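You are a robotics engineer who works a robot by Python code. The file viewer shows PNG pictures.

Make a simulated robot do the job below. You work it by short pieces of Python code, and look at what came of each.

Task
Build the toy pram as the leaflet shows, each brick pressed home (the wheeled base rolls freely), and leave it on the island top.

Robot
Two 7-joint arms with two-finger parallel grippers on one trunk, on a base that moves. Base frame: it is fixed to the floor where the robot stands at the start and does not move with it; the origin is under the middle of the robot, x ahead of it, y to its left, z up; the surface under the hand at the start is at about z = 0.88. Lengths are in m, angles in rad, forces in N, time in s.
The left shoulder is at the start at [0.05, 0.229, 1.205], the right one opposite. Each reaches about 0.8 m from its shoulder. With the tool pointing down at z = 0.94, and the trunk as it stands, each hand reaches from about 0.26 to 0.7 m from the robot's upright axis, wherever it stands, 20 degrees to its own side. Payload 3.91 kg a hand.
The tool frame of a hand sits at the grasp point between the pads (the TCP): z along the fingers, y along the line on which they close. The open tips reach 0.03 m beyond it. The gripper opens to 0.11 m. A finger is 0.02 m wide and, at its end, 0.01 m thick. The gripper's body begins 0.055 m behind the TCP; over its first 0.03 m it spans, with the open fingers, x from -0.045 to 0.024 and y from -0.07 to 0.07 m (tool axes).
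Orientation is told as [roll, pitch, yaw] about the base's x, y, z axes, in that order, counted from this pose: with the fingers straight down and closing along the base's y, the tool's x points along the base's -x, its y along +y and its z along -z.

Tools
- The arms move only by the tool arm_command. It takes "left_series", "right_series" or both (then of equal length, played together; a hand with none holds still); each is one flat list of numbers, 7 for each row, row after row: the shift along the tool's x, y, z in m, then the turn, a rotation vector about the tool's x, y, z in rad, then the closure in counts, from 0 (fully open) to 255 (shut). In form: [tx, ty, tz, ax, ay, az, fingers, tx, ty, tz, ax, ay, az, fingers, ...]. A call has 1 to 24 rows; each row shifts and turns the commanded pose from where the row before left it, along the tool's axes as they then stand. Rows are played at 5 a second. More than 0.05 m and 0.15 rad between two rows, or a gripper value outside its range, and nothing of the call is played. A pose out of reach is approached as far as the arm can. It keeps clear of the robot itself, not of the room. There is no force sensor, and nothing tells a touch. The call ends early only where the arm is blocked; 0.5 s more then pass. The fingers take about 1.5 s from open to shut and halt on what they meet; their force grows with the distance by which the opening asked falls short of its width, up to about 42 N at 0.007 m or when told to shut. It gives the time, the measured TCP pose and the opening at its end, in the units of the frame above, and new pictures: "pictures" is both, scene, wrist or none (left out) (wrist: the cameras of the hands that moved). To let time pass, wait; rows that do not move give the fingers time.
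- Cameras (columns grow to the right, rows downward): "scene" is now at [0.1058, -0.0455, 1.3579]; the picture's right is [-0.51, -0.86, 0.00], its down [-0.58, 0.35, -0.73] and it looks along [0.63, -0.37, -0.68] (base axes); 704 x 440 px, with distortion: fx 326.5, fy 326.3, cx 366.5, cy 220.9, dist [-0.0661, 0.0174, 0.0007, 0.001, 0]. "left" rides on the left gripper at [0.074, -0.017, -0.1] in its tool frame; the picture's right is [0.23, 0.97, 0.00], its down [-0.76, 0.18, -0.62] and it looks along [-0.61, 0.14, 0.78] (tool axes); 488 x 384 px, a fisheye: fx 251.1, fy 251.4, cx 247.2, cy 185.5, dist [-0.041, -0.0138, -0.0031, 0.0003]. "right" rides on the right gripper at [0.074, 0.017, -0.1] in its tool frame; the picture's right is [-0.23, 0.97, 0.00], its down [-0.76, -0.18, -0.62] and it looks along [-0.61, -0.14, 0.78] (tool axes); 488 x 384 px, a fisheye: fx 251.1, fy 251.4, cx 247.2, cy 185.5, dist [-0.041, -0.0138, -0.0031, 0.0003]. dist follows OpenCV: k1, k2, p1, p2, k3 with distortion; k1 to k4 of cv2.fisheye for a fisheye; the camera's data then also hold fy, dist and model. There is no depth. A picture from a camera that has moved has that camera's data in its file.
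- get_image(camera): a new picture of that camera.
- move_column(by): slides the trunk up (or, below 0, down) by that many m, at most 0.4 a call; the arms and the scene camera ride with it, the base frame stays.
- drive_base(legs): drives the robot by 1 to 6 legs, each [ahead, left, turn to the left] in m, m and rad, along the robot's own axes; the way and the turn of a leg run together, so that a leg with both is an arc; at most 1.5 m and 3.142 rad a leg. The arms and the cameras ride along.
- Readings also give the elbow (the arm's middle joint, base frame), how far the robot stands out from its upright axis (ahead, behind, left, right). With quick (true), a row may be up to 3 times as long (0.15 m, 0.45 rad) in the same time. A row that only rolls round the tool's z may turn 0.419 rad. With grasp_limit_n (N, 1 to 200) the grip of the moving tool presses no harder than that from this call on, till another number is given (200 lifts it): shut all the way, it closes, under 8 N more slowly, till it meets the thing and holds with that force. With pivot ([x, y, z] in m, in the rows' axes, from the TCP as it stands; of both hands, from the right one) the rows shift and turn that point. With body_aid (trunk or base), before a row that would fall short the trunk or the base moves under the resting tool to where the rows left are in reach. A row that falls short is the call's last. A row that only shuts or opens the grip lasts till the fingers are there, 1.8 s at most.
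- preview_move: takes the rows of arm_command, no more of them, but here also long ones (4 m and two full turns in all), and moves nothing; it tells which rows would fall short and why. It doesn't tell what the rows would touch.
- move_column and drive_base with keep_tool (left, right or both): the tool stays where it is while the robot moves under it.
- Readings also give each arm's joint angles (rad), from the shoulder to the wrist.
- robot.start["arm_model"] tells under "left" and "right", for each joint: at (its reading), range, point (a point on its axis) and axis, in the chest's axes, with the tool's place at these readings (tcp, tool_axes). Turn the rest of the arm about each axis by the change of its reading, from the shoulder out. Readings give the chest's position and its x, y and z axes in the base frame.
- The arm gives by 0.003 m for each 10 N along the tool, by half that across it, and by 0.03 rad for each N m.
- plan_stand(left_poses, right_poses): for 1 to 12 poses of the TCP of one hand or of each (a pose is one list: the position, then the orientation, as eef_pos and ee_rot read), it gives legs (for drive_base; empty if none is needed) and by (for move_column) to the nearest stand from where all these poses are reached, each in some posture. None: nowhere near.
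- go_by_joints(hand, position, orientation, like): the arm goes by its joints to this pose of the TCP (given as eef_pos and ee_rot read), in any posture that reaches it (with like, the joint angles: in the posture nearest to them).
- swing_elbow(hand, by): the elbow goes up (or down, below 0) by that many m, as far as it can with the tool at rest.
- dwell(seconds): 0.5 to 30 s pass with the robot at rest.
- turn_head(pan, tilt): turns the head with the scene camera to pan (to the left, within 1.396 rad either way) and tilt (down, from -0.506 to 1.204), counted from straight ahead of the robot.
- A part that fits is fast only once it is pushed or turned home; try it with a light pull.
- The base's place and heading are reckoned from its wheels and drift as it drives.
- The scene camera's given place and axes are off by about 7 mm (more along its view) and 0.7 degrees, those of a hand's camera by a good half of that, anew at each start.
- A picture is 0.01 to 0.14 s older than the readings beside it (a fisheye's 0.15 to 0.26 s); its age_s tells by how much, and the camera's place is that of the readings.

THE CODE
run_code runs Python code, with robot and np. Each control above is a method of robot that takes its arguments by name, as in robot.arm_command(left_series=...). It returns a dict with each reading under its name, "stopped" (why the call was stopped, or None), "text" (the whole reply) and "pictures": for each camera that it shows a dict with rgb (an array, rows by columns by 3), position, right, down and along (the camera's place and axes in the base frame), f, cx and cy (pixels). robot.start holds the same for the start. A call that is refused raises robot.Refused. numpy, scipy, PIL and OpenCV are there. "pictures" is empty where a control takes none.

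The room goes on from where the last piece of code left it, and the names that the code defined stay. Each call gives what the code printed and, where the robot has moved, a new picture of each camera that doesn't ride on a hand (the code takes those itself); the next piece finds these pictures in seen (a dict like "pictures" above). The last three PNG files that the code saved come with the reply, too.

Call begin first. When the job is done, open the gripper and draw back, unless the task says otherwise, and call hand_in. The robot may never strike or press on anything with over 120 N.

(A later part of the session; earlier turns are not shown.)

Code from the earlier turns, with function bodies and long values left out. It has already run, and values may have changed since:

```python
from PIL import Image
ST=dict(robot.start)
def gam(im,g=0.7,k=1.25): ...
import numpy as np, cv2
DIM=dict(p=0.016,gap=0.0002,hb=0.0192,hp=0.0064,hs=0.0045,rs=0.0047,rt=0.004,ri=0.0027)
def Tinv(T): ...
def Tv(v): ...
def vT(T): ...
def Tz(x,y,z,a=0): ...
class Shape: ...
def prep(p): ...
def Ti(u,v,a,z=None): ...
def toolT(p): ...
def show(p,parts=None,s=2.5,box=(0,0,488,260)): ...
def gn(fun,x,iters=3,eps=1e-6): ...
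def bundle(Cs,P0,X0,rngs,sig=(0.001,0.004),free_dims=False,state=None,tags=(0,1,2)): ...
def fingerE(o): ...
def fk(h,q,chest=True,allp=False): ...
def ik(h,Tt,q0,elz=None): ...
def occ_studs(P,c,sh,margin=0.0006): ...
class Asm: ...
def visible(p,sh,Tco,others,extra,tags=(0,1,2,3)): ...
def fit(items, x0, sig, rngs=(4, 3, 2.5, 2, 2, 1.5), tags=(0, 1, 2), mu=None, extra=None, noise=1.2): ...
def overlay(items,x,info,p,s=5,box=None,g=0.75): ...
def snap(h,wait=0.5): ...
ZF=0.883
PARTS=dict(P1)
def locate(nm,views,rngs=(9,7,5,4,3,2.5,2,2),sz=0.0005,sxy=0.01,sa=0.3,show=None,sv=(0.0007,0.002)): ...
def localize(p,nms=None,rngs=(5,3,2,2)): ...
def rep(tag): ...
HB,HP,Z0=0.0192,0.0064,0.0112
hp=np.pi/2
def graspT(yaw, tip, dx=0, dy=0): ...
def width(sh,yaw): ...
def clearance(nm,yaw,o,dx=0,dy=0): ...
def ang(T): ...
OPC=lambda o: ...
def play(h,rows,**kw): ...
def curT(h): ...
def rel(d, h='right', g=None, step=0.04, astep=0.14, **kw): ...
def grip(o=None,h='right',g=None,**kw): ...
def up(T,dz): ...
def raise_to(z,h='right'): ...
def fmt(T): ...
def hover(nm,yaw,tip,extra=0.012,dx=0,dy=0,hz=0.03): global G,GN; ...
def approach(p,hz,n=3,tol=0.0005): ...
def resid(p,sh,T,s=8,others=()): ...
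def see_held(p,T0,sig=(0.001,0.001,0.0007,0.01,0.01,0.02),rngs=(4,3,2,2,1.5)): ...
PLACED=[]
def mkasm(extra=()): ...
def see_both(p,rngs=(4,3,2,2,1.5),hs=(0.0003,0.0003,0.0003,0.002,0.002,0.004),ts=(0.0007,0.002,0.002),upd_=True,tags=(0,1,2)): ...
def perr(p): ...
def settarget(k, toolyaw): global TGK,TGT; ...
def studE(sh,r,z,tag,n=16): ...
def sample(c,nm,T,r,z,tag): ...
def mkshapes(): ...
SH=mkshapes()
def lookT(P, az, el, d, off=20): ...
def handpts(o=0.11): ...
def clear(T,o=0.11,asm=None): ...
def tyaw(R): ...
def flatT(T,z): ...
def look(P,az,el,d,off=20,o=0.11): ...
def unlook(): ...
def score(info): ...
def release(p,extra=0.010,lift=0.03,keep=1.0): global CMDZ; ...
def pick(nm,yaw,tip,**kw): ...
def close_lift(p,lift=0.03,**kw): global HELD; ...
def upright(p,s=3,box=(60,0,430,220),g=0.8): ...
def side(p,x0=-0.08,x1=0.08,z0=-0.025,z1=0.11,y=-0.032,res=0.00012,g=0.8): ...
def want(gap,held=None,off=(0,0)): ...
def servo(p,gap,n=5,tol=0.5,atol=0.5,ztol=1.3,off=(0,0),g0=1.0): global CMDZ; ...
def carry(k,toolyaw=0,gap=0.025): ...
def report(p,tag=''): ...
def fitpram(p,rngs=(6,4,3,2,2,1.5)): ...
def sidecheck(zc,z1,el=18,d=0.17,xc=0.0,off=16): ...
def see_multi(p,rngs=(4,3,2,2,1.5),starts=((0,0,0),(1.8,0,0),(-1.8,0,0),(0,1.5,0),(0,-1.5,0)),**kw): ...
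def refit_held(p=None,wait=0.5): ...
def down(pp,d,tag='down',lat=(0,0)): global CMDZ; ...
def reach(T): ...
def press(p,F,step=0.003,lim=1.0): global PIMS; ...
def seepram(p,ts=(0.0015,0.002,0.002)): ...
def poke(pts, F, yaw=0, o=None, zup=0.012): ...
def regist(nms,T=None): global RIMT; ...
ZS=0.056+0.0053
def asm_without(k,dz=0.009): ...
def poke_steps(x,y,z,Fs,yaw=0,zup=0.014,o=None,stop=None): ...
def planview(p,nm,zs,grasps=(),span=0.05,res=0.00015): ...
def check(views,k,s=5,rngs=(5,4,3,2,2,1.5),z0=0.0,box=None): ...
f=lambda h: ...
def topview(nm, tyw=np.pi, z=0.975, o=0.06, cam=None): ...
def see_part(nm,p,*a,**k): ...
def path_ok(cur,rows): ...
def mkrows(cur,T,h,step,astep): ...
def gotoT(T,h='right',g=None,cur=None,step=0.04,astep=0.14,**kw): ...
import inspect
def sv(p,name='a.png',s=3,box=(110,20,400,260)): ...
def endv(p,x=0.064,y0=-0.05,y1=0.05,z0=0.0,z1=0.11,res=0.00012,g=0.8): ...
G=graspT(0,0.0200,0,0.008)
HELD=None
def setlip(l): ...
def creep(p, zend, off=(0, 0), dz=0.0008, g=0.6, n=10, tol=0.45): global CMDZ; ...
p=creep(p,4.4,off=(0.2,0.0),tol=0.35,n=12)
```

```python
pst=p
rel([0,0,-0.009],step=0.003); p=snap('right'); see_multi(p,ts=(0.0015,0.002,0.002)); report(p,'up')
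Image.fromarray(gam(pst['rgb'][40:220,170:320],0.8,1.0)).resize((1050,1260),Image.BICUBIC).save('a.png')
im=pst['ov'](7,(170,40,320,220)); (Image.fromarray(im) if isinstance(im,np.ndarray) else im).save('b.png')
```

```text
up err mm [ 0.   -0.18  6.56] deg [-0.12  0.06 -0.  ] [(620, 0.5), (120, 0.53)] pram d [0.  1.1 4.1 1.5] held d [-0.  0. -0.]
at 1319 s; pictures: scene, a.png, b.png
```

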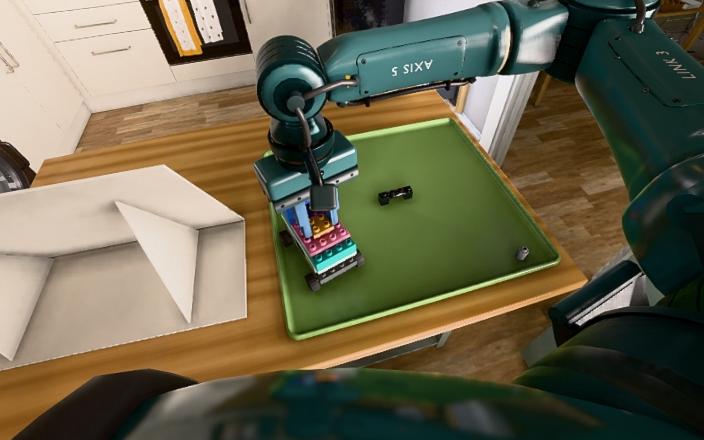

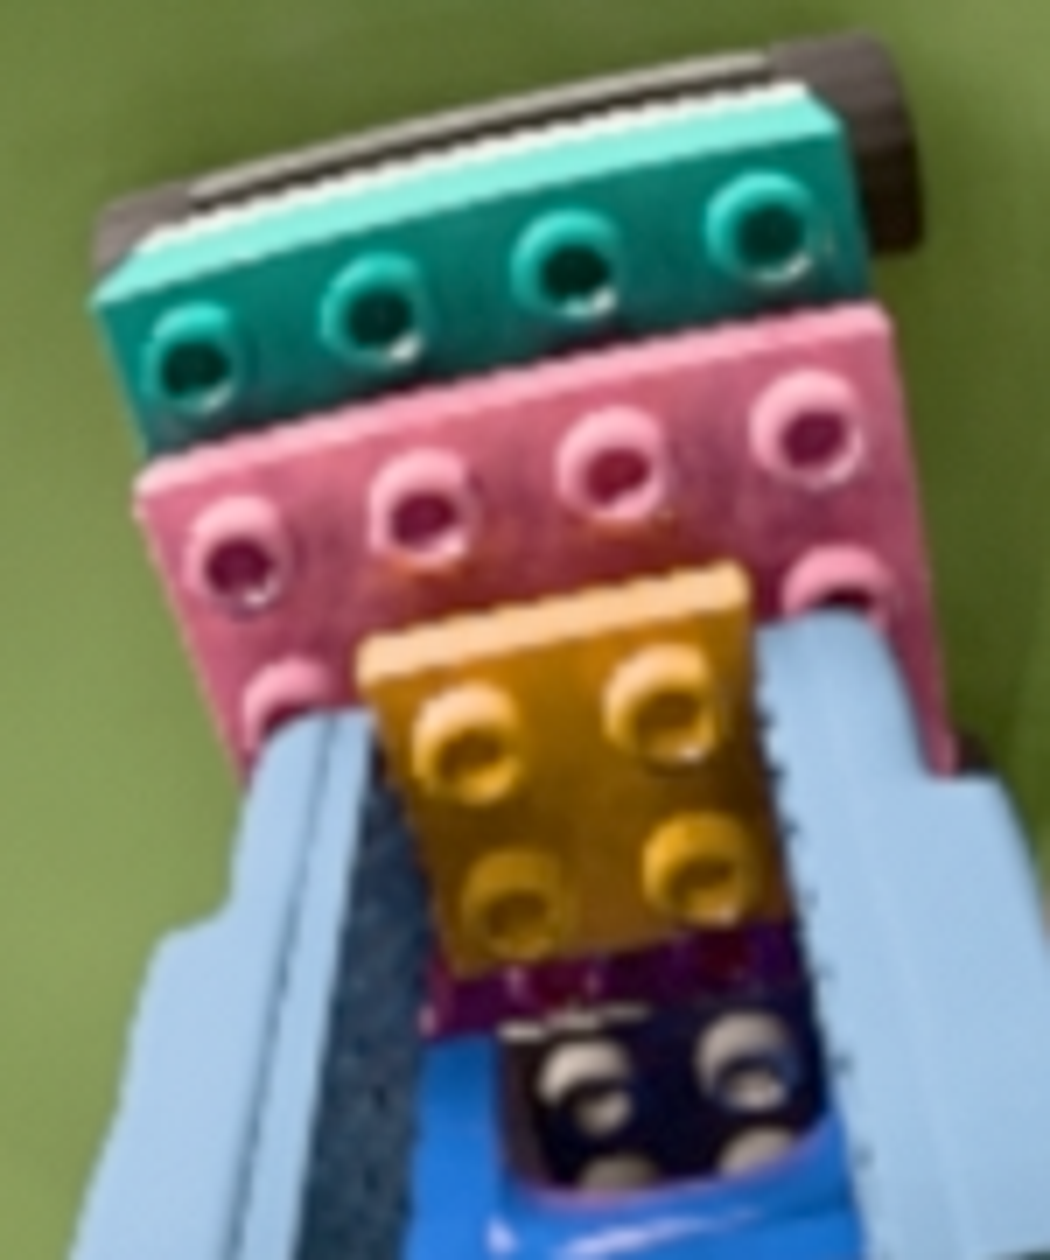

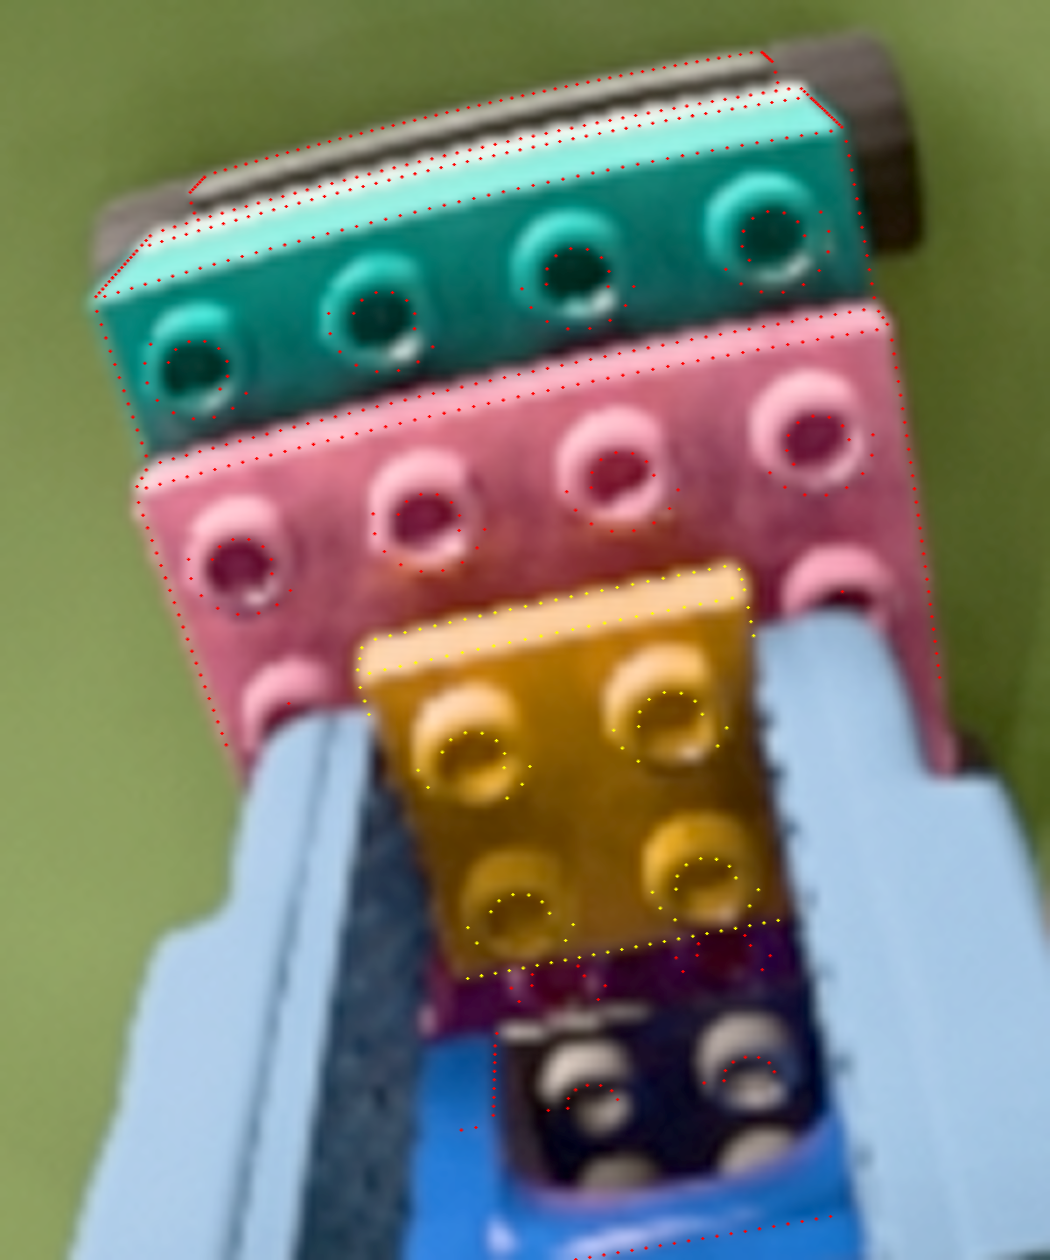

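```python
def tryat(p,off,zc=5.3,push=0.0018):
    # line up just above the contact height zc (as measured), then touch lightly
    global CMDZ
    for i in range(7):
        e=perr(p)
        if np.abs(e[:2]-off).max()<0.25 and zc+0.2<e[2]<zc+1.5: break
        d=vT(Tinv(p['toolf'])@want((zc+0.9)/1000,p['held'],off)); d[:3]*=0.6; d[3:]*=0.0 if np.abs(e[3:]).max()<0.45 else 0.5
        rel(d,step=0.004); p=snap('right'); see_multi(p,ts=(0.0015,0.002,0.002)); report(p,'line')
    CMDZ=perr(p)[2]
    p=down(p,0.0015); p=down(p,push); return p
p=tryat(p,(-0.45,0.0))
sv(p,box=(60,10,440,280))
```

```text
line err mm [-0.34 -0.25  6.36] deg [-0.12 -0.02 -0.03] [(602, 0.45), (119, 0.5)] pram d [0.4 0.1 0.3 1.6] held d [-0.  0. -0.]
down cmd 4.9 F~0 z 1003.3 err [-0.24 -0.18  5.01] [-0.07 -0.14 -0.06] [(609, 0.48), (120, 0.58)] held [ 0.3  0.2 32.6]
down cmd 3.1 F~4 z 1002.4 err [-0.42 -0.11  4.38] [-0.17  0.14 -0.08] [(620, 0.45), (121, 0.48)] held [ 0.4  0.1 32.6]
at 1322 s; pictures: scene, a.png
```

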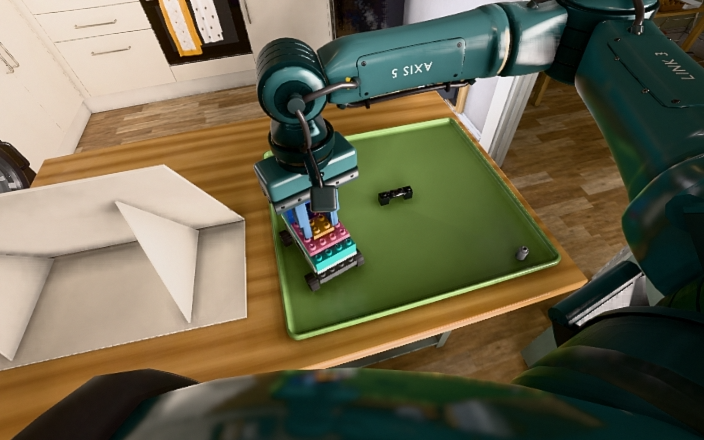

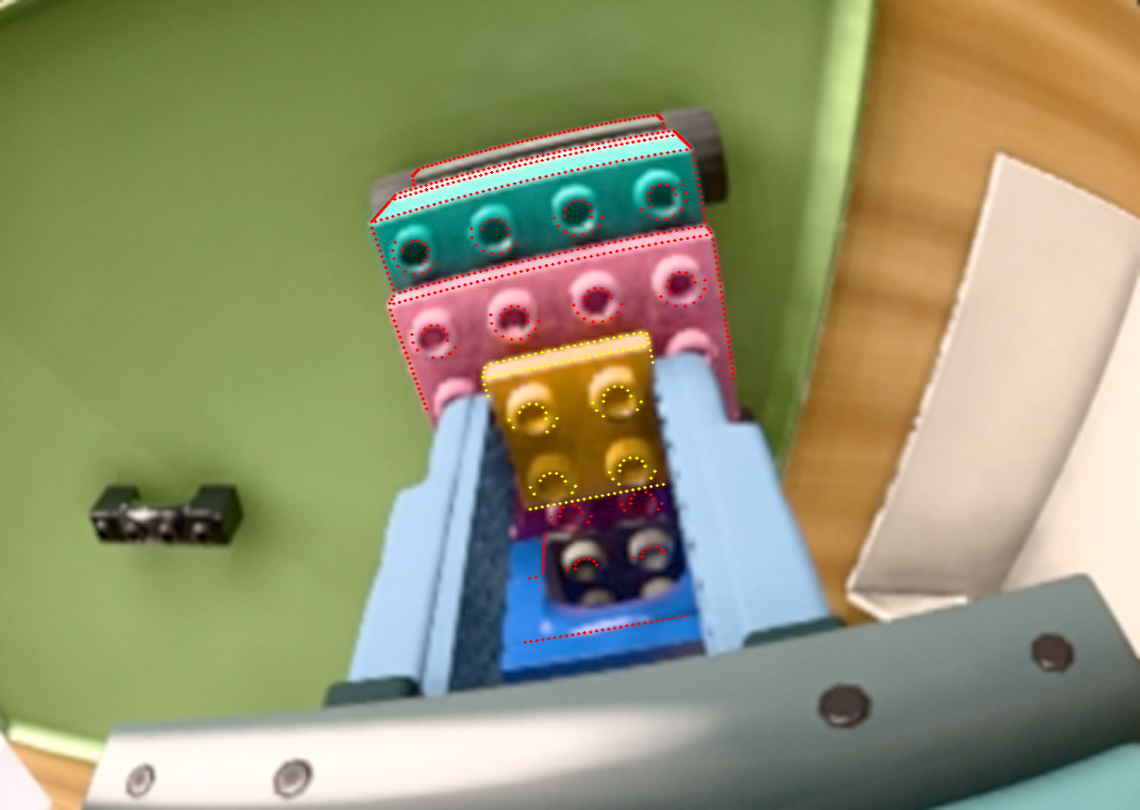

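```python
p=down(p,0.002); p=down(p,0.002); p=down(p,0.002)
sv(p,box=(60,10,440,280))
```

```text
down cmd 1.1 F~7 z 1002.1 err [-0.57  0.    3.06] [-0.16 -0.13  0.01] [(607, 0.47), (121, 0.51)] held [ 0.3  0.1 32.7]
down cmd -0.9 F~11 z 1002.0 err [-0.51 -0.    2.25] [-0.13 -0.23 -0.07] [(559, 0.34), (120, 0.48)] held [ 0.3  0.1 32.7]
down cmd -2.9 F~18 z 1001.9 err [-0.56 -0.01  2.32] [-0.13 -0.31 -0.09] [(551, 0.34), (118, 0.51)] held [ 0.4  0.1 32.6]
at 1324 s; pictures: scene, a.png
```

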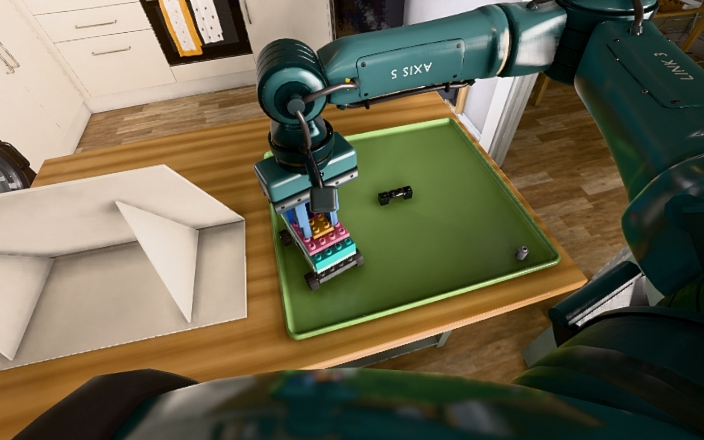

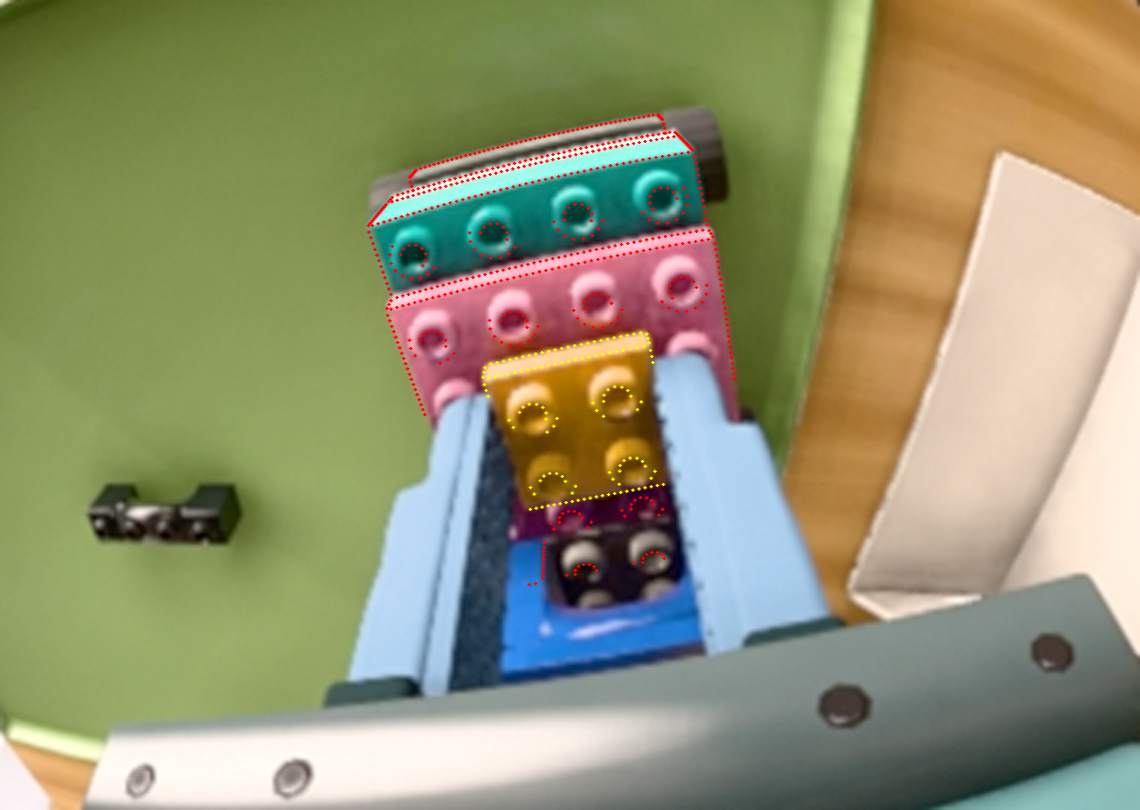

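```python
release(p,extra=0.008,lift=0.012)
p=snap('right'); Image.fromarray(gam(p['rgb'][20:220,160:330],0.8,1.0)).resize((850,1000),Image.BICUBIC).save('b.png')
PLACED.append('yellow'); ASM=mkasm()
p=poke([(-0.016,0,ZS+2*HP)],36,yaw=0)
v3=look([-0.016,-0.032,0.066],270,8,0.10,13)
if v3 is not None:
    fitpram(v3); unlook()
    Image.fromarray(side(v3,x0=-0.066,x1=0.03,z0=0.04,z1=0.10,y=-0.016,res=0.00008)).save('a.png')
    x,ims=check([v3],'yellow')
```

```text
poke (-0.016, 0, 0.0741) tip off [-0.   0.1  4.4] [(742, 0.41)]
   pressed, tip [0.3 0.1 0.4] [(732, 0.4)]
too close (0, 44, 93)
at 1336 s; pictures: scene, b.png
```

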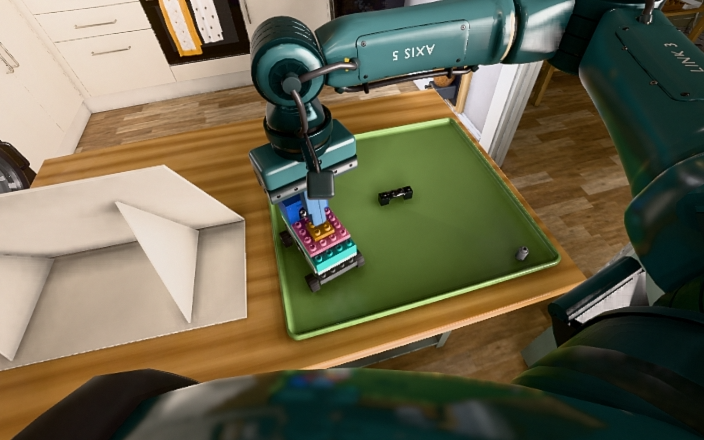

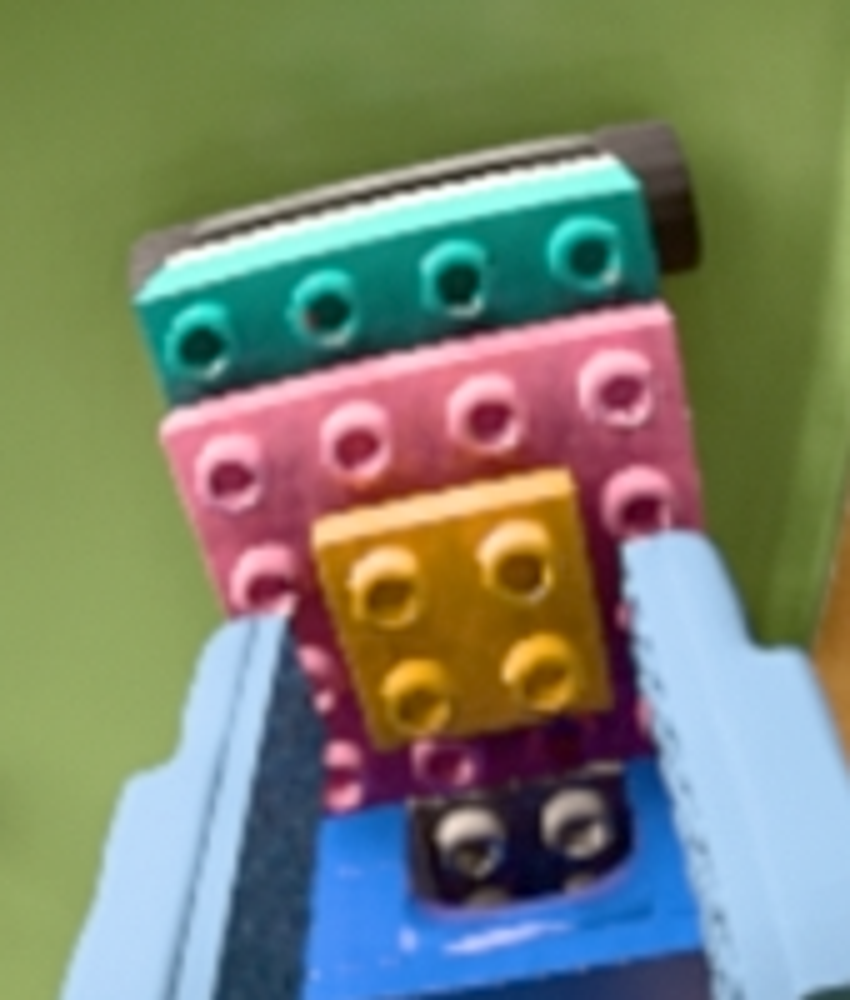

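```python
print(clear(lookT([-0.02,-0.032,0.066],270,6,0.10,11),0.01))
v3=look([-0.02,-0.032,0.066],270,6,0.10,11,o=0.01)
if v3 is not None:
    fitpram(v3); unlook()
    Image.fromarray(side(v3,x0=-0.066,x1=0.03,z0=0.04,z1=0.10,y=-0.016,res=0.00008)).save('a.png')
    x,ims=check([v3],'yellow')
```

```text
(14, 40, 111)
look 270 6 (14, 40, 111) [1.216, 1.145, -1.562, 1.887, -0.419, 0.86, 1.491] elbow z 1.1605
pram [0.6081 0.1533 0.9026] 16.6 moved [-2.2  2.3 -6.1] [(831, 0.34)]
yellow off mm [-0.05 -0.53  0.27] deg [-0.01  0.2  -0.16] sd [0.63 1.49 0.64] [2.24 0.97 2.15] [(741, 0.32), (36, 0.33)]
at 1352 s; pictures: scene, a.png
```

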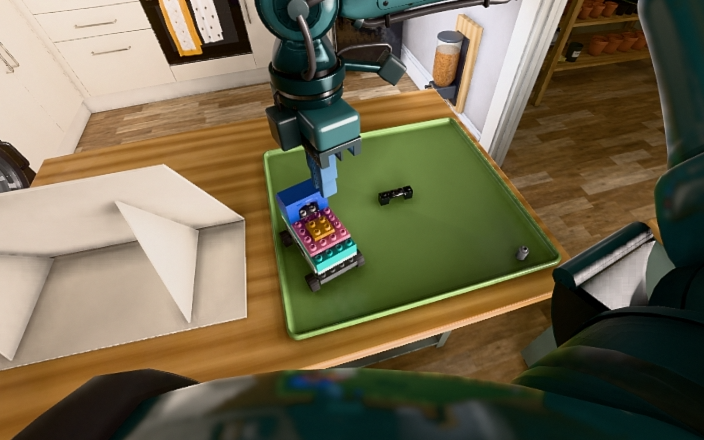

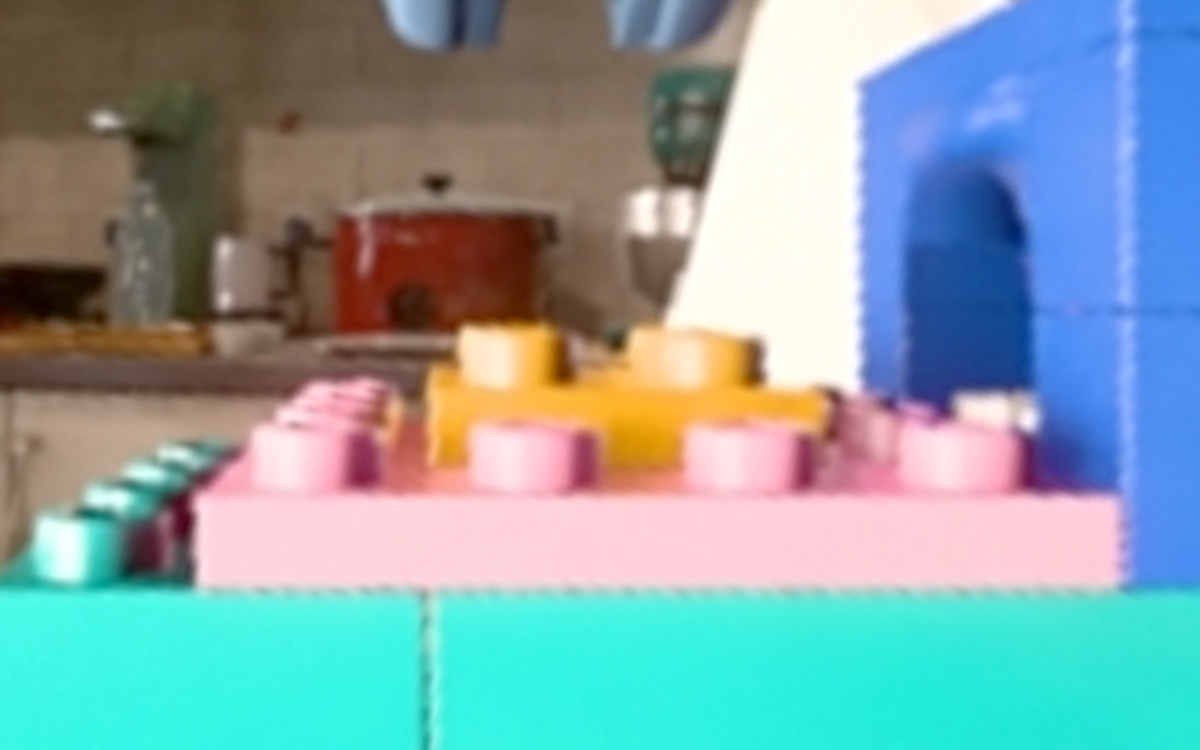

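```python
for y in (0,hp,np.pi,-hp):
    T=PARTS['round1'][1]@graspT(y,0.009); print(round(np.degrees(y)),clearance('round1',y,0.03),clear(T,0.03),reach(T),reach(up(T,0.155)))
p=pick('round1',np.pi,0.009,extra=0.016,hz=0.03)
sv(p,s=7,box=(190,70,310,190))
Image.fromarray(gam(p['rgb'][70:190,190:310],0.8,1.0)).resize((840,840),Image.BICUBIC).save('b.png')
```

```text
0 (np.float64(80.3), 'rim') (19, -15, 97) (array([ 1.35,  0.51, -1.52,  1.16, -1.73,  1.45, -2.28]), np.float64(0.0)) (array([ 1.59,  0.52, -1.42,  1.2 , -1.61,  1.73, -2.26]), np.float64(0.0))
90 (np.float64(74.5), 'rim') (33, -15, 127) (array([ 1.35,  0.51, -1.52,  1.16, -1.73,  1.45,  2.43]), np.float64(0.0)) (array([ 1.59,  0.52, -1.42,  1.2 , -1.61,  1.73,  2.45]), np.float64(0.0))
180 (np.float64(80.3), 'rim') (64, -15, 97) (array([ 1.35,  0.51, -1.52,  1.16, -1.73,  1.45,  0.86]), np.float64(0.0)) (array([ 1.59,  0.52, -1.42,  1.2 , -1.61,  1.73,  0.88]), np.float64(0.0))
-90 (np.float64(74.5), 'rim') (33, -15, 67) (array([ 1.35,  0.51, -1.52,  1.16, -1.73,  1.45, -0.71]), np.float64(0.0)) (array([ 1.59,  0.52, -1.42,  1.2 , -1.61,  1.73, -0.69]), np.float64(0.0))
part shift [ 1.4528 -0.6172  0.     -0.0287  0.0216 -0.0213] [(61, 0.49)] open 0.0301 to grasp mm [ 1.95  0.63 30.02]  deg [ 0.05 -0.13  0.05] q [1.6, 0.501, -1.861, 1.185, -1.442, 1.326, 0.873]
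 left mm [-0.58  1.87 -0.4 ]  deg [ 0.03 -0.03 -0.01] [(53, 0.5)]
 left mm [ 0.19 -0.28  0.67]  deg [ 0.01 -0.1  -0.03] [(52, 0.8)]
at 1358 s; pictures: scene, a.png, b.png
```

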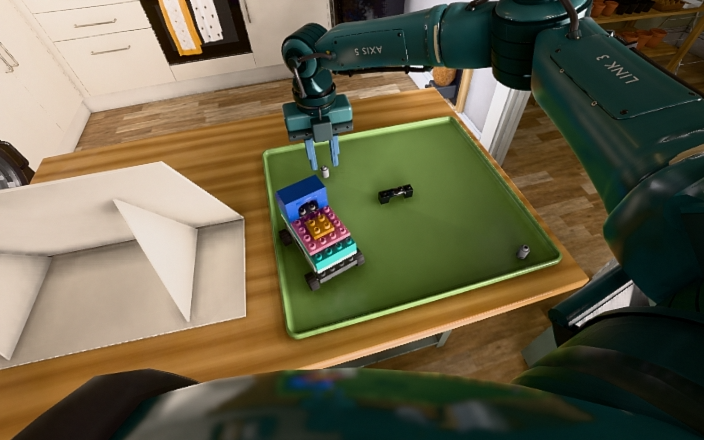

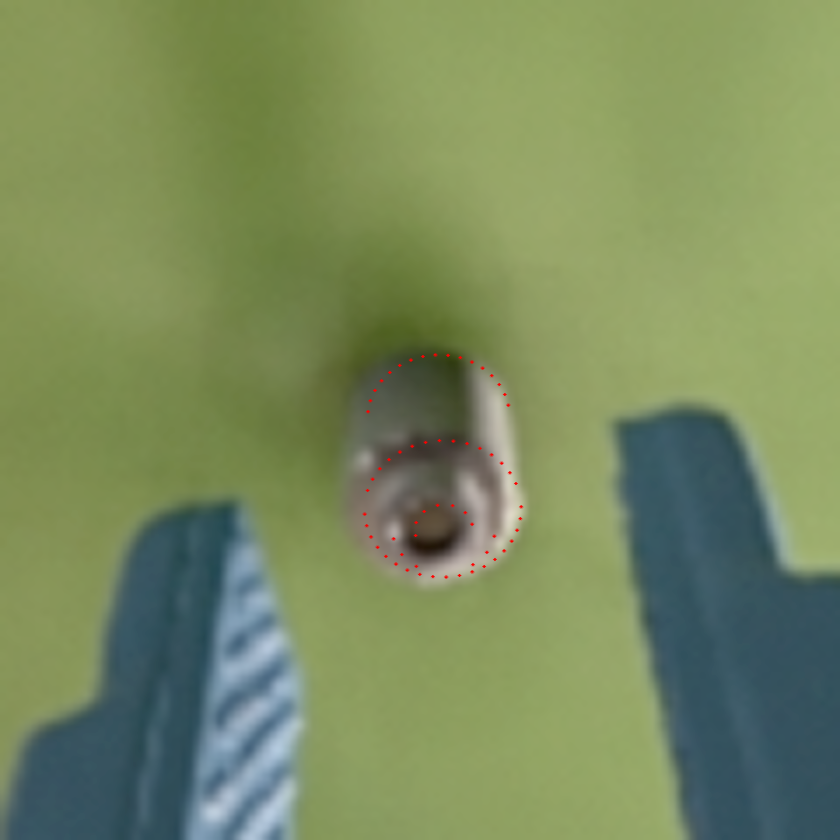

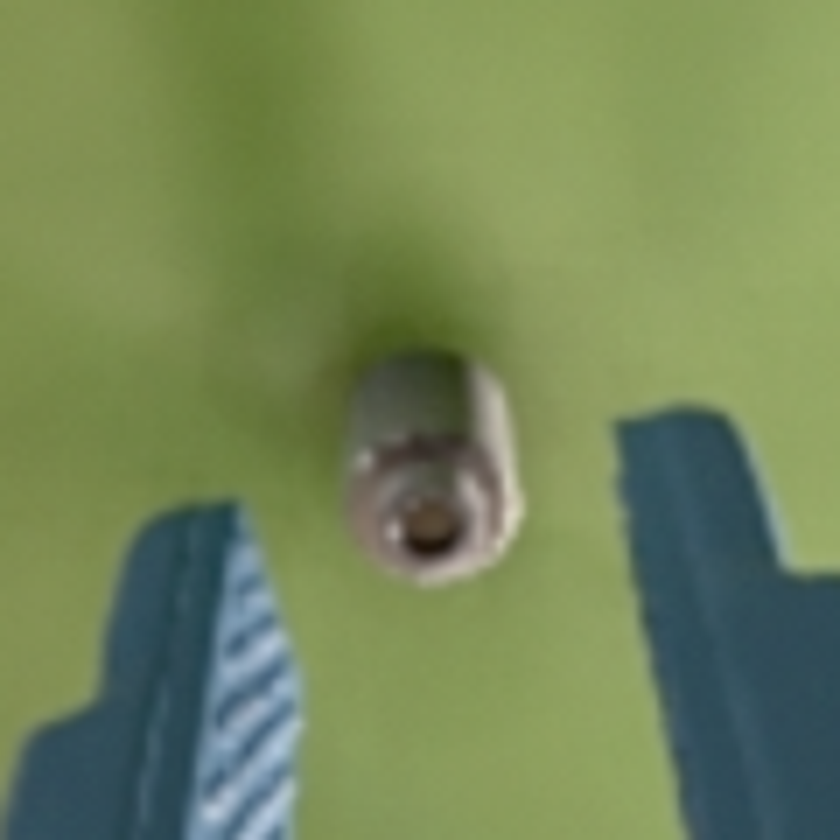

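```python
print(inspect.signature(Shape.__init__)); old=SH['round']; DIM['rr']=0.0079
SH['round']=Shape(1,1,HB,'round'); print(SH['round'].E.shape,old.E.shape,SH['round'].E.max(0)[:3],old.E.max(0)[:3],SH['round'].boxes,SH['round'].a)
p=snap('right'); x,info=see_part('round1',p); print(x*1000,info['q'],fmt(Tinv(p['toolf'])@PARTS['round1'][1]@G))
sv(p,s=7,box=(190,70,310,190))
```

```text
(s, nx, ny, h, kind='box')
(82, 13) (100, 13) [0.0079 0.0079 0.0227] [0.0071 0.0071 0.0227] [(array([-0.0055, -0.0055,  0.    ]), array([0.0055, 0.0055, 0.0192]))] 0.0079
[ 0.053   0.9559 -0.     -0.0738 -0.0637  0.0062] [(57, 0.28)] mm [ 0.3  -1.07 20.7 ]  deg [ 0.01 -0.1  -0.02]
at 1359 s; pictures: scene, a.png
```

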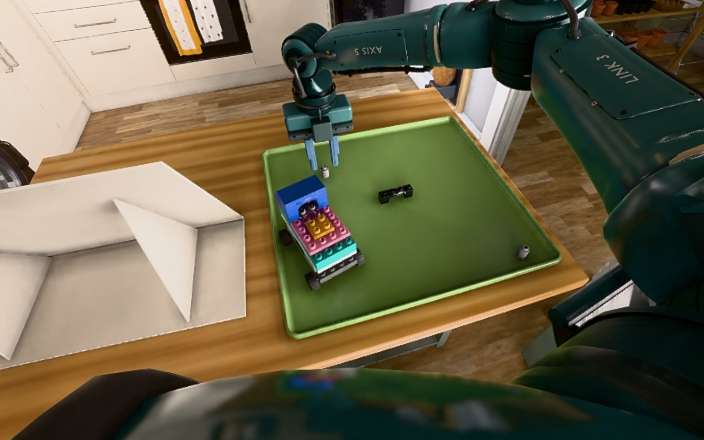

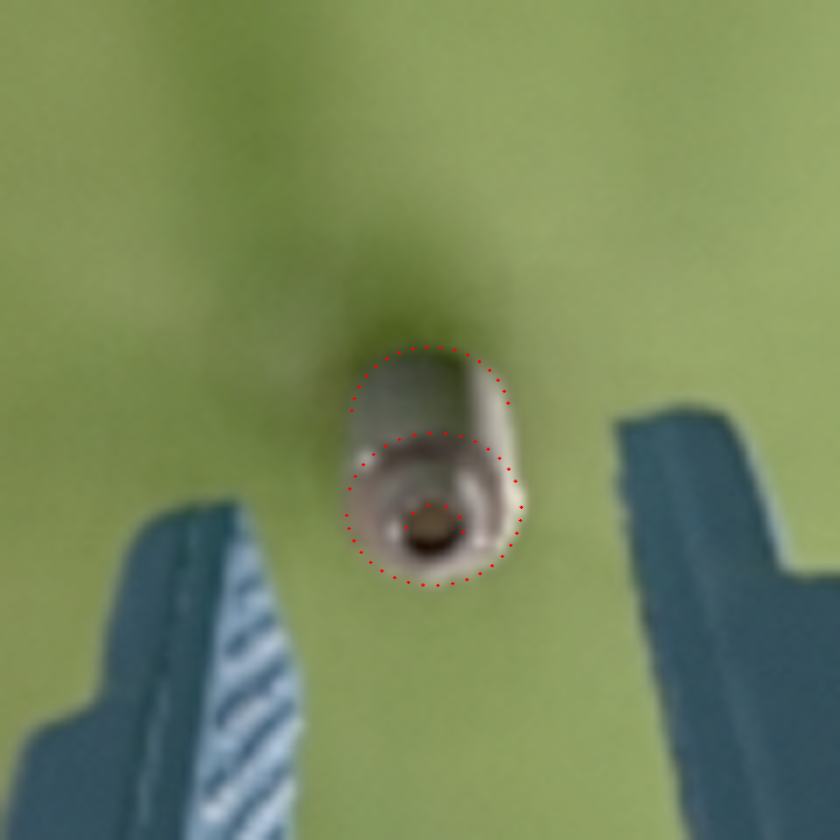

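```python
print(np.unique(old.E[:,12],return_counts=True),np.unique(SH['round'].E[:,12],return_counts=True))
p=approach(p,0.006,n=1,tol=0.0006)
p=approach(p,0.0,n=3,tol=0.0006)
grip(0.020)
p=snap('right'); x,info=see_part('round1',p,(3,2,2,1.5)); print(fmt(Tinv(p['toolf'])@PARTS['round1'][1]@G))
p=close_lift(p,0.03)
sv(p,s=7,box=(190,70,310,190))
```

```text
(array([0., 2., 3., 4.]), array([36, 36, 12, 16])) (array([0., 2., 3.]), array([36, 36, 10]))
 left mm [ 0.29 -0.88 -0.65]  deg [-0.14  0.38 -0.02] [(56, 0.42)]
 left mm [-0.32 -0.38  1.11]  deg [ 0.   -0.09 -0.01] [(55, 0.33)]
 left mm [ 0.21 -0.16  0.75]  deg [-0.   -0.1  -0.03] [(54, 0.38)]
 left mm [ 1.5  -0.15 -2.13]  deg [ 0.05 -0.14 -0.04] [(54, 0.56)]
mm [ 1.42 -0.12 -2.13]  deg [ 0.05 -0.14 -0.03]
opening 0.0143
held: shift [-0.1  -0.27 -0.02  0.08  0.26  0.  ] [(29, 0.27)] 
 vs nominal mm [ 1.33  0.31 -2.11]  deg [ 0.06 -0.16  0.  ] open 0.0143
at 1366 s; pictures: scene, a.png
```

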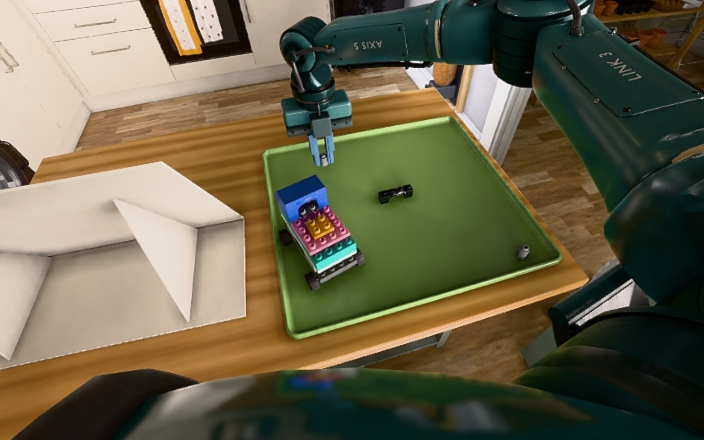

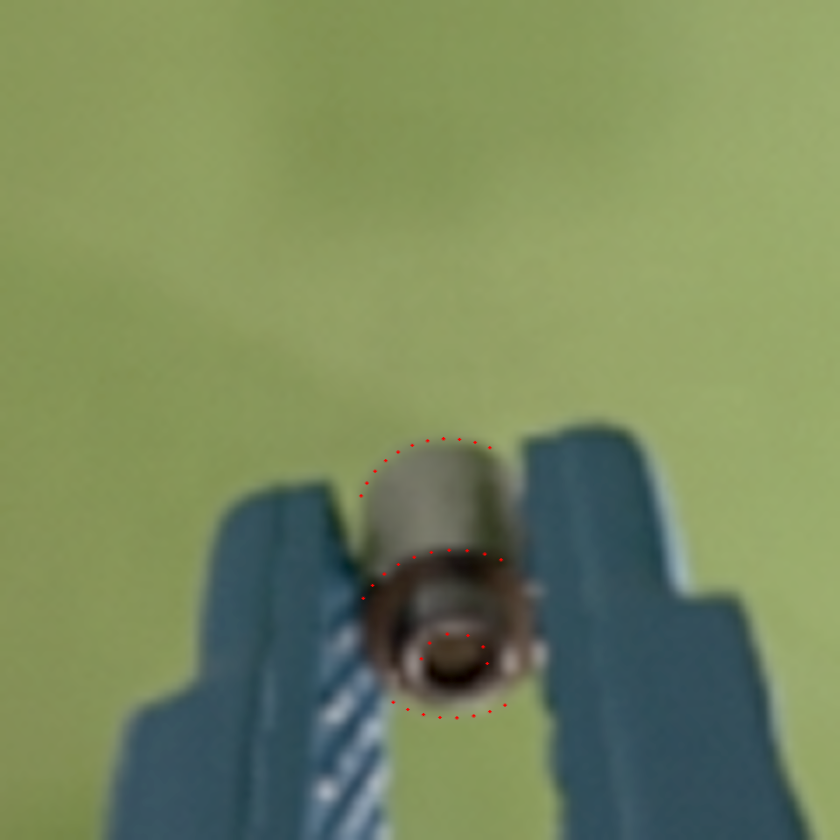

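```python
T=p['tool']@HELD['T']; print(T[2,3]-ZF)
rel([0,0,T[2,3]-ZF-0.004],step=0.01); p=snap('right'); T=p['tool']@HELD['T']; print(T[2,3]-ZF)
rel([0,0,T[2,3]-ZF+0.0008],step=0.002); p=snap('right'); T=p['tool']@HELD['T']; print(T[2,3]-ZF)
grip(0.024); PARTS['round1']=['round',Tz(T[0,3],T[1,3],ZF,np.arctan2(T[1,0],T[0,0]))]
G=graspT(np.pi,0.009,0.003,0); GN='round1'
rel([0,0,-0.008],step=0.004); p=snap('right'); x,info=see_part(GN,p); print(x*1000,info['q'])
p=approach(p,0.004,n=1); 
def fine(p,n=4,tol=0.0007):
    for i in range(n):
        v=vT(Tinv(p['toolf'])@PARTS[GN][1]@G)
        if np.abs(v[:3]).max()<tol and i>0: break
        v[:3]*=(0.9 if i==0 else 0.55); v[3:]=0; rel(v,step=0.004); p=snap('right'); x,info=see_part(GN,p,(3,2,2,1.5)); print(' left',fmt(Tinv(p['toolf'])@PARTS[GN][1]@G),info['q'])
    return p
p=fine(p); sv(p,s=7,box=(190,70,310,190))
```

```text
0.03162083546278838
0.004430531195442677
0.0003253731166782403
[ 0.4447  0.4846 -0.     -0.2111 -0.0565 -0.0041] [(55, 0.3)]
 left mm [-0.21  0.28  0.05]  deg [-0.22  0.42 -0.07] [(53, 0.3)]
 left mm [-0.24  0.2   0.24]  deg [-0.08  0.39 -0.06] [(53, 0.3)]
at 1373 s; pictures: scene, a.png
```

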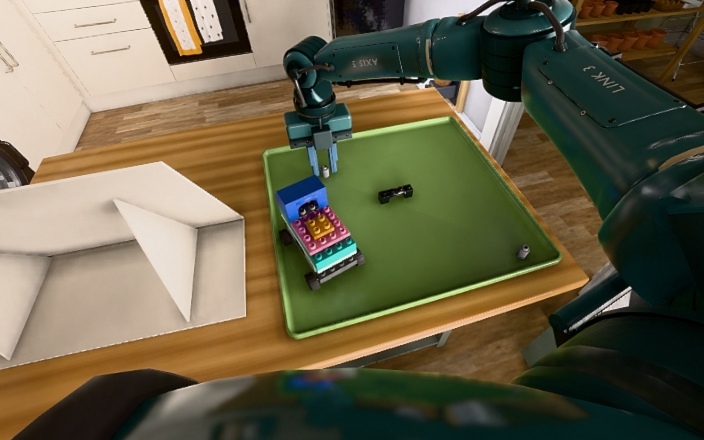

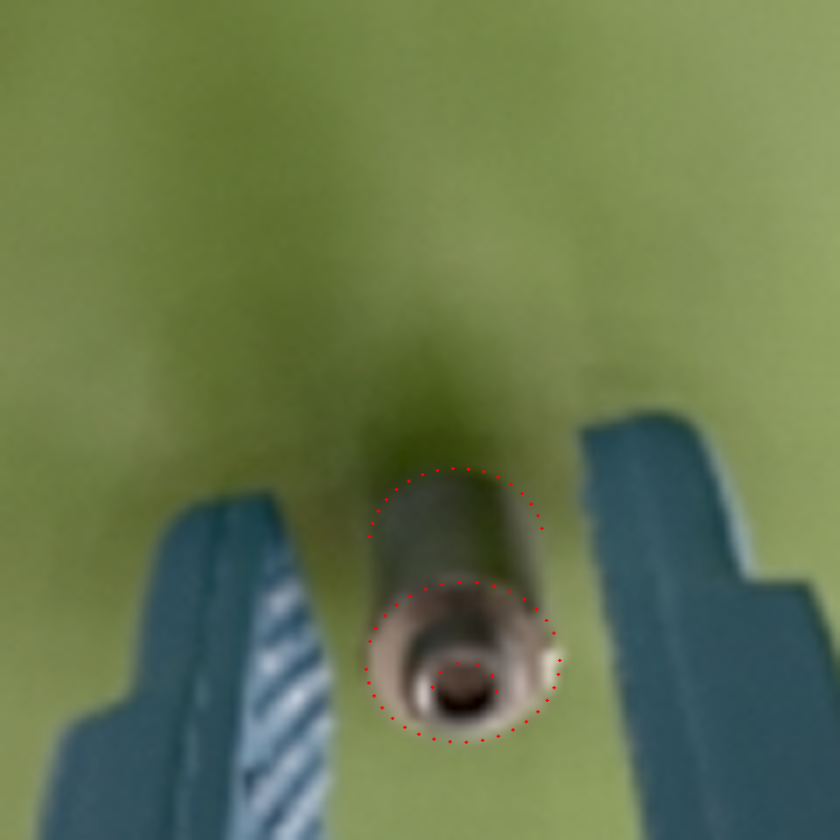

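```python
p=close_lift(p,0.03); sv(p,'b.png',s=7,box=(190,70,310,190))
p=carry('roundL',0,0.024)
p=servo(p,0.013,n=3,off=(-0.8,0))
sv(p,box=(60,10,440,280))
```

```text
opening 0.0143
held: shift [-0.08 -0.32 -0.03  0.15  0.09 -0.  ] [(34, 0.32)] 
 vs nominal mm [-0.31  0.27  0.27]  deg [-0.07  0.38  0.  ] open 0.0143
yaw off wish 0.0
refit held [ 0.15 -0.05 -0.19  0.07 -0.17 -0.  ] [(29, 0.56)] mm [-0.17  0.32  0.46]  deg [-0.06  0.39  0.  ] 0.0143
carry err mm [ 0.77  3.02 23.66] deg [ 0.06 -0.04 -0.56] [(505, 0.36), (31, 0.73)] pram d [ 0.3 -1.6  3.6  0.7] held d [-0. -0. -0.]
[1.677, 0.628, -1.672, 2.154, -1.527, 1.492, -1.703]
servo err mm [ 0.31  0.2  13.05] deg [-0.05 -0.11 -0.13] [(434, 0.3), (30, 0.42)] pram d [ 0.8 -0.3  1.7  1. ] held d [-0.  0.  0.]
servo err mm [-0.24 -0.12 13.12] deg [ 0.    0.05 -0.12] [(435, 0.3), (29, 0.62)] pram d [-0.   0.3 -0.9  1.4] held d [-0.1  0.   0.1]
servo err mm [-0.83  0.4  13.24] deg [ 0.    0.05 -0.08] [(432, 0.35), (28, 0.58)] pram d [ 0.  -0.2 -0.4  1.3] held d [-0.1  0.   0.1]
at 1388 s; pictures: scene, b.png, a.png
```

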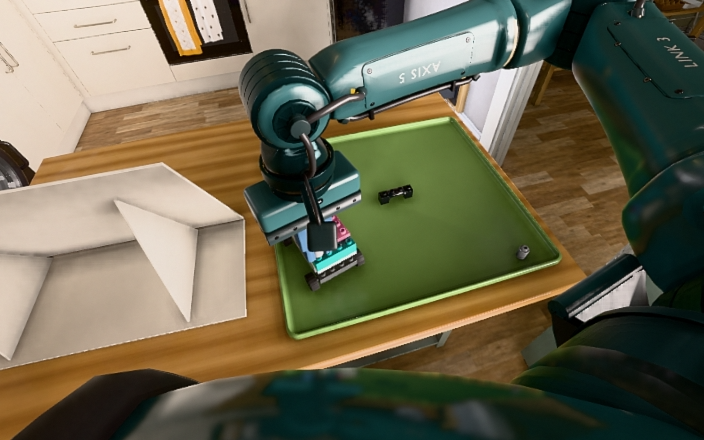

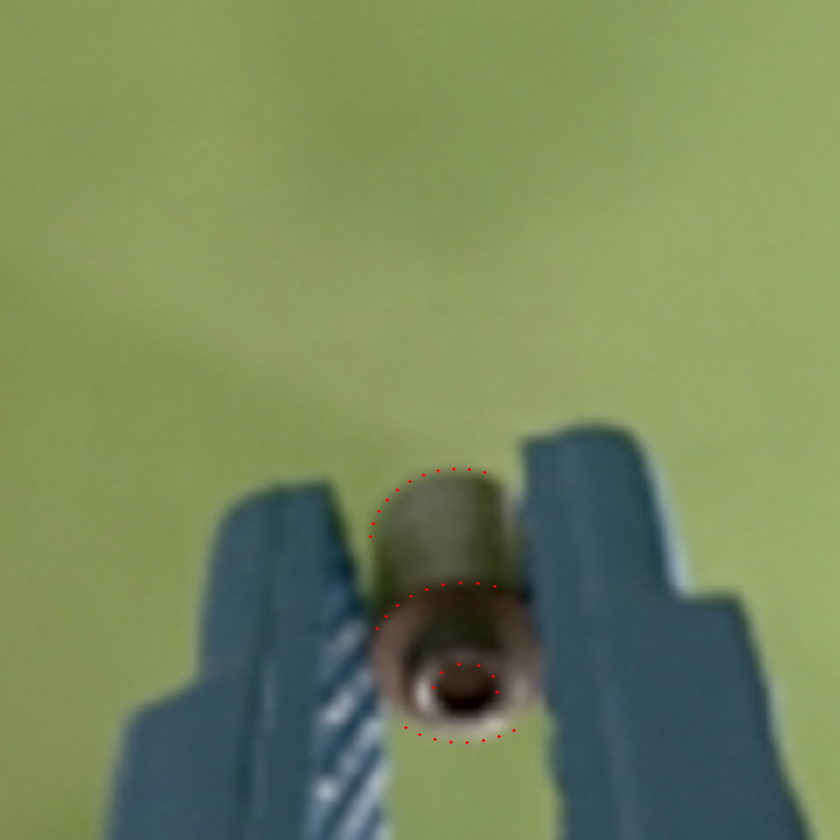

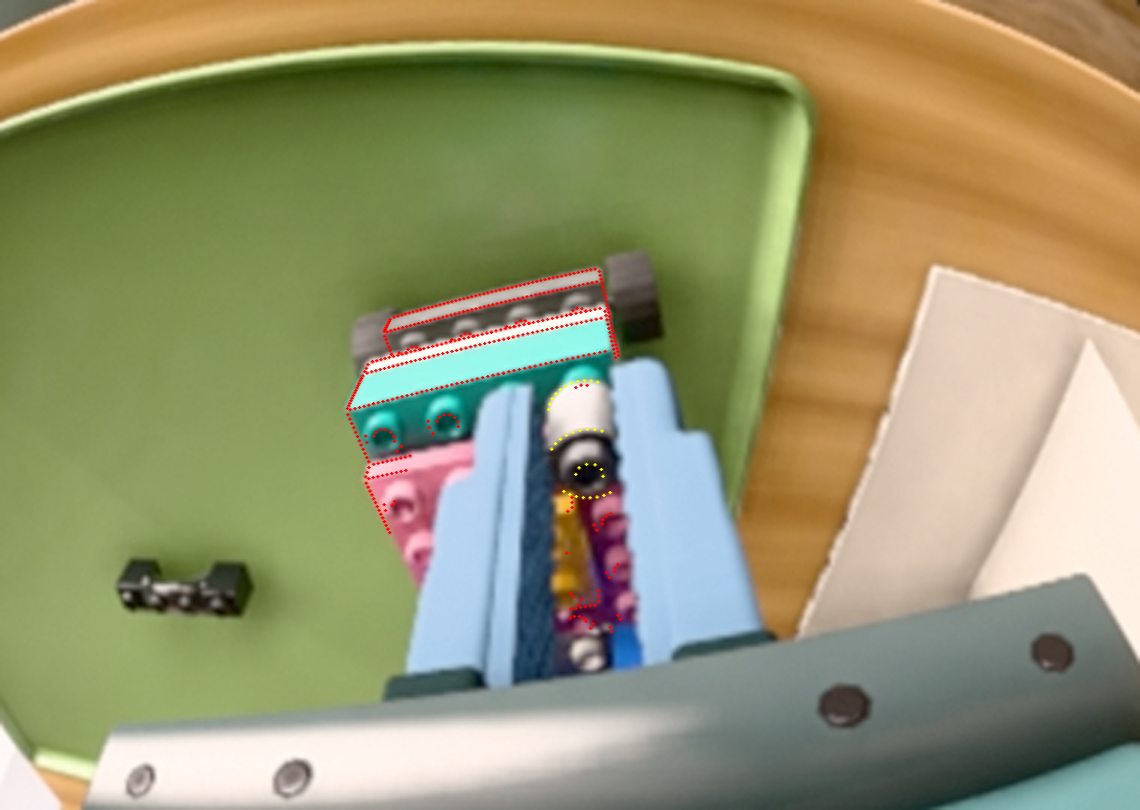

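```python
p=servo(p,0.0085,n=2,off=(-0.9,0),g0=0.7)
p=servo(p,0.0058,n=2,off=(-0.9,0),g0=0.6,ztol=0.7)
p=tryat(p,(-0.2,0.0),zc=4.6)
sv(p,s=5,box=(160,80,340,230))
```

```text
servo err mm [-0.91  0.31  8.8 ] deg [ 0.   -0.05 -0.02] [(432, 0.3), (30, 0.66)] pram d [ 0.1 -0.7 -0.2  1.3] held d [ 0.  0. -0.]
servo err mm [-0.78  0.42  6.11] deg [ 0.01 -0.06 -0.11] [(412, 0.26), (30, 0.66)] pram d [-1.2  0.1  1.1  1. ] held d [-0.   0.1  0. ]
line err mm [-0.23 -0.56  5.14] deg [ 0.08  0.06 -0.09] [(410, 0.28), (30, 0.58)] pram d [ 0.5  0.8 -0.1  0.9] held d [ 0.  0. -0.]
line err mm [-0.34 -0.47  5.42] deg [ 0.08  0.06 -0.06] [(408, 0.32), (30, 0.59)] pram d [ 0.1 -0.2 -0.4  0.6] held d [0.  0.1 0. ]
line err mm [-0.27 -0.54  5.28] deg [ 0.08  0.07 -0.1 ] [(412, 0.32), (30, 0.67)] pram d [-0.1  0.1  0.6  0.7] held d [ 0.   0.1 -0. ]
line err mm [-0.14  0.7   6.1 ] deg [-0.07 -0.08 -0.13] [(423, 0.31), (30, 0.64)] pram d [-0.6 -0.5  1.1  1.1] held d [0.  0.1 0. ]
line err mm [-0.3   0.16  5.35] deg [-0.07 -0.08 -0.16] [(411, 0.31), (30, 0.71)] pram d [-0.1  0.2  0.5  1.3] held d [ 0.  0. -0.]
down cmd 3.8 F~1 z 1002.9 err [-0.12  0.19  4.03] [-0.06 -0.1  -0.17] [(411, 0.26), (31, 0.69)] held [-2.9  0.3 39.4]
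down cmd 2.0 F~4 z 1002.4 err [-0.32  0.54  3.38] [ 0.   -0.12 -0.21] [(406, 0.33), (30, 0.48)] held [-2.9  0.3 39.4]
at 1397 s; pictures: scene, a.png
```

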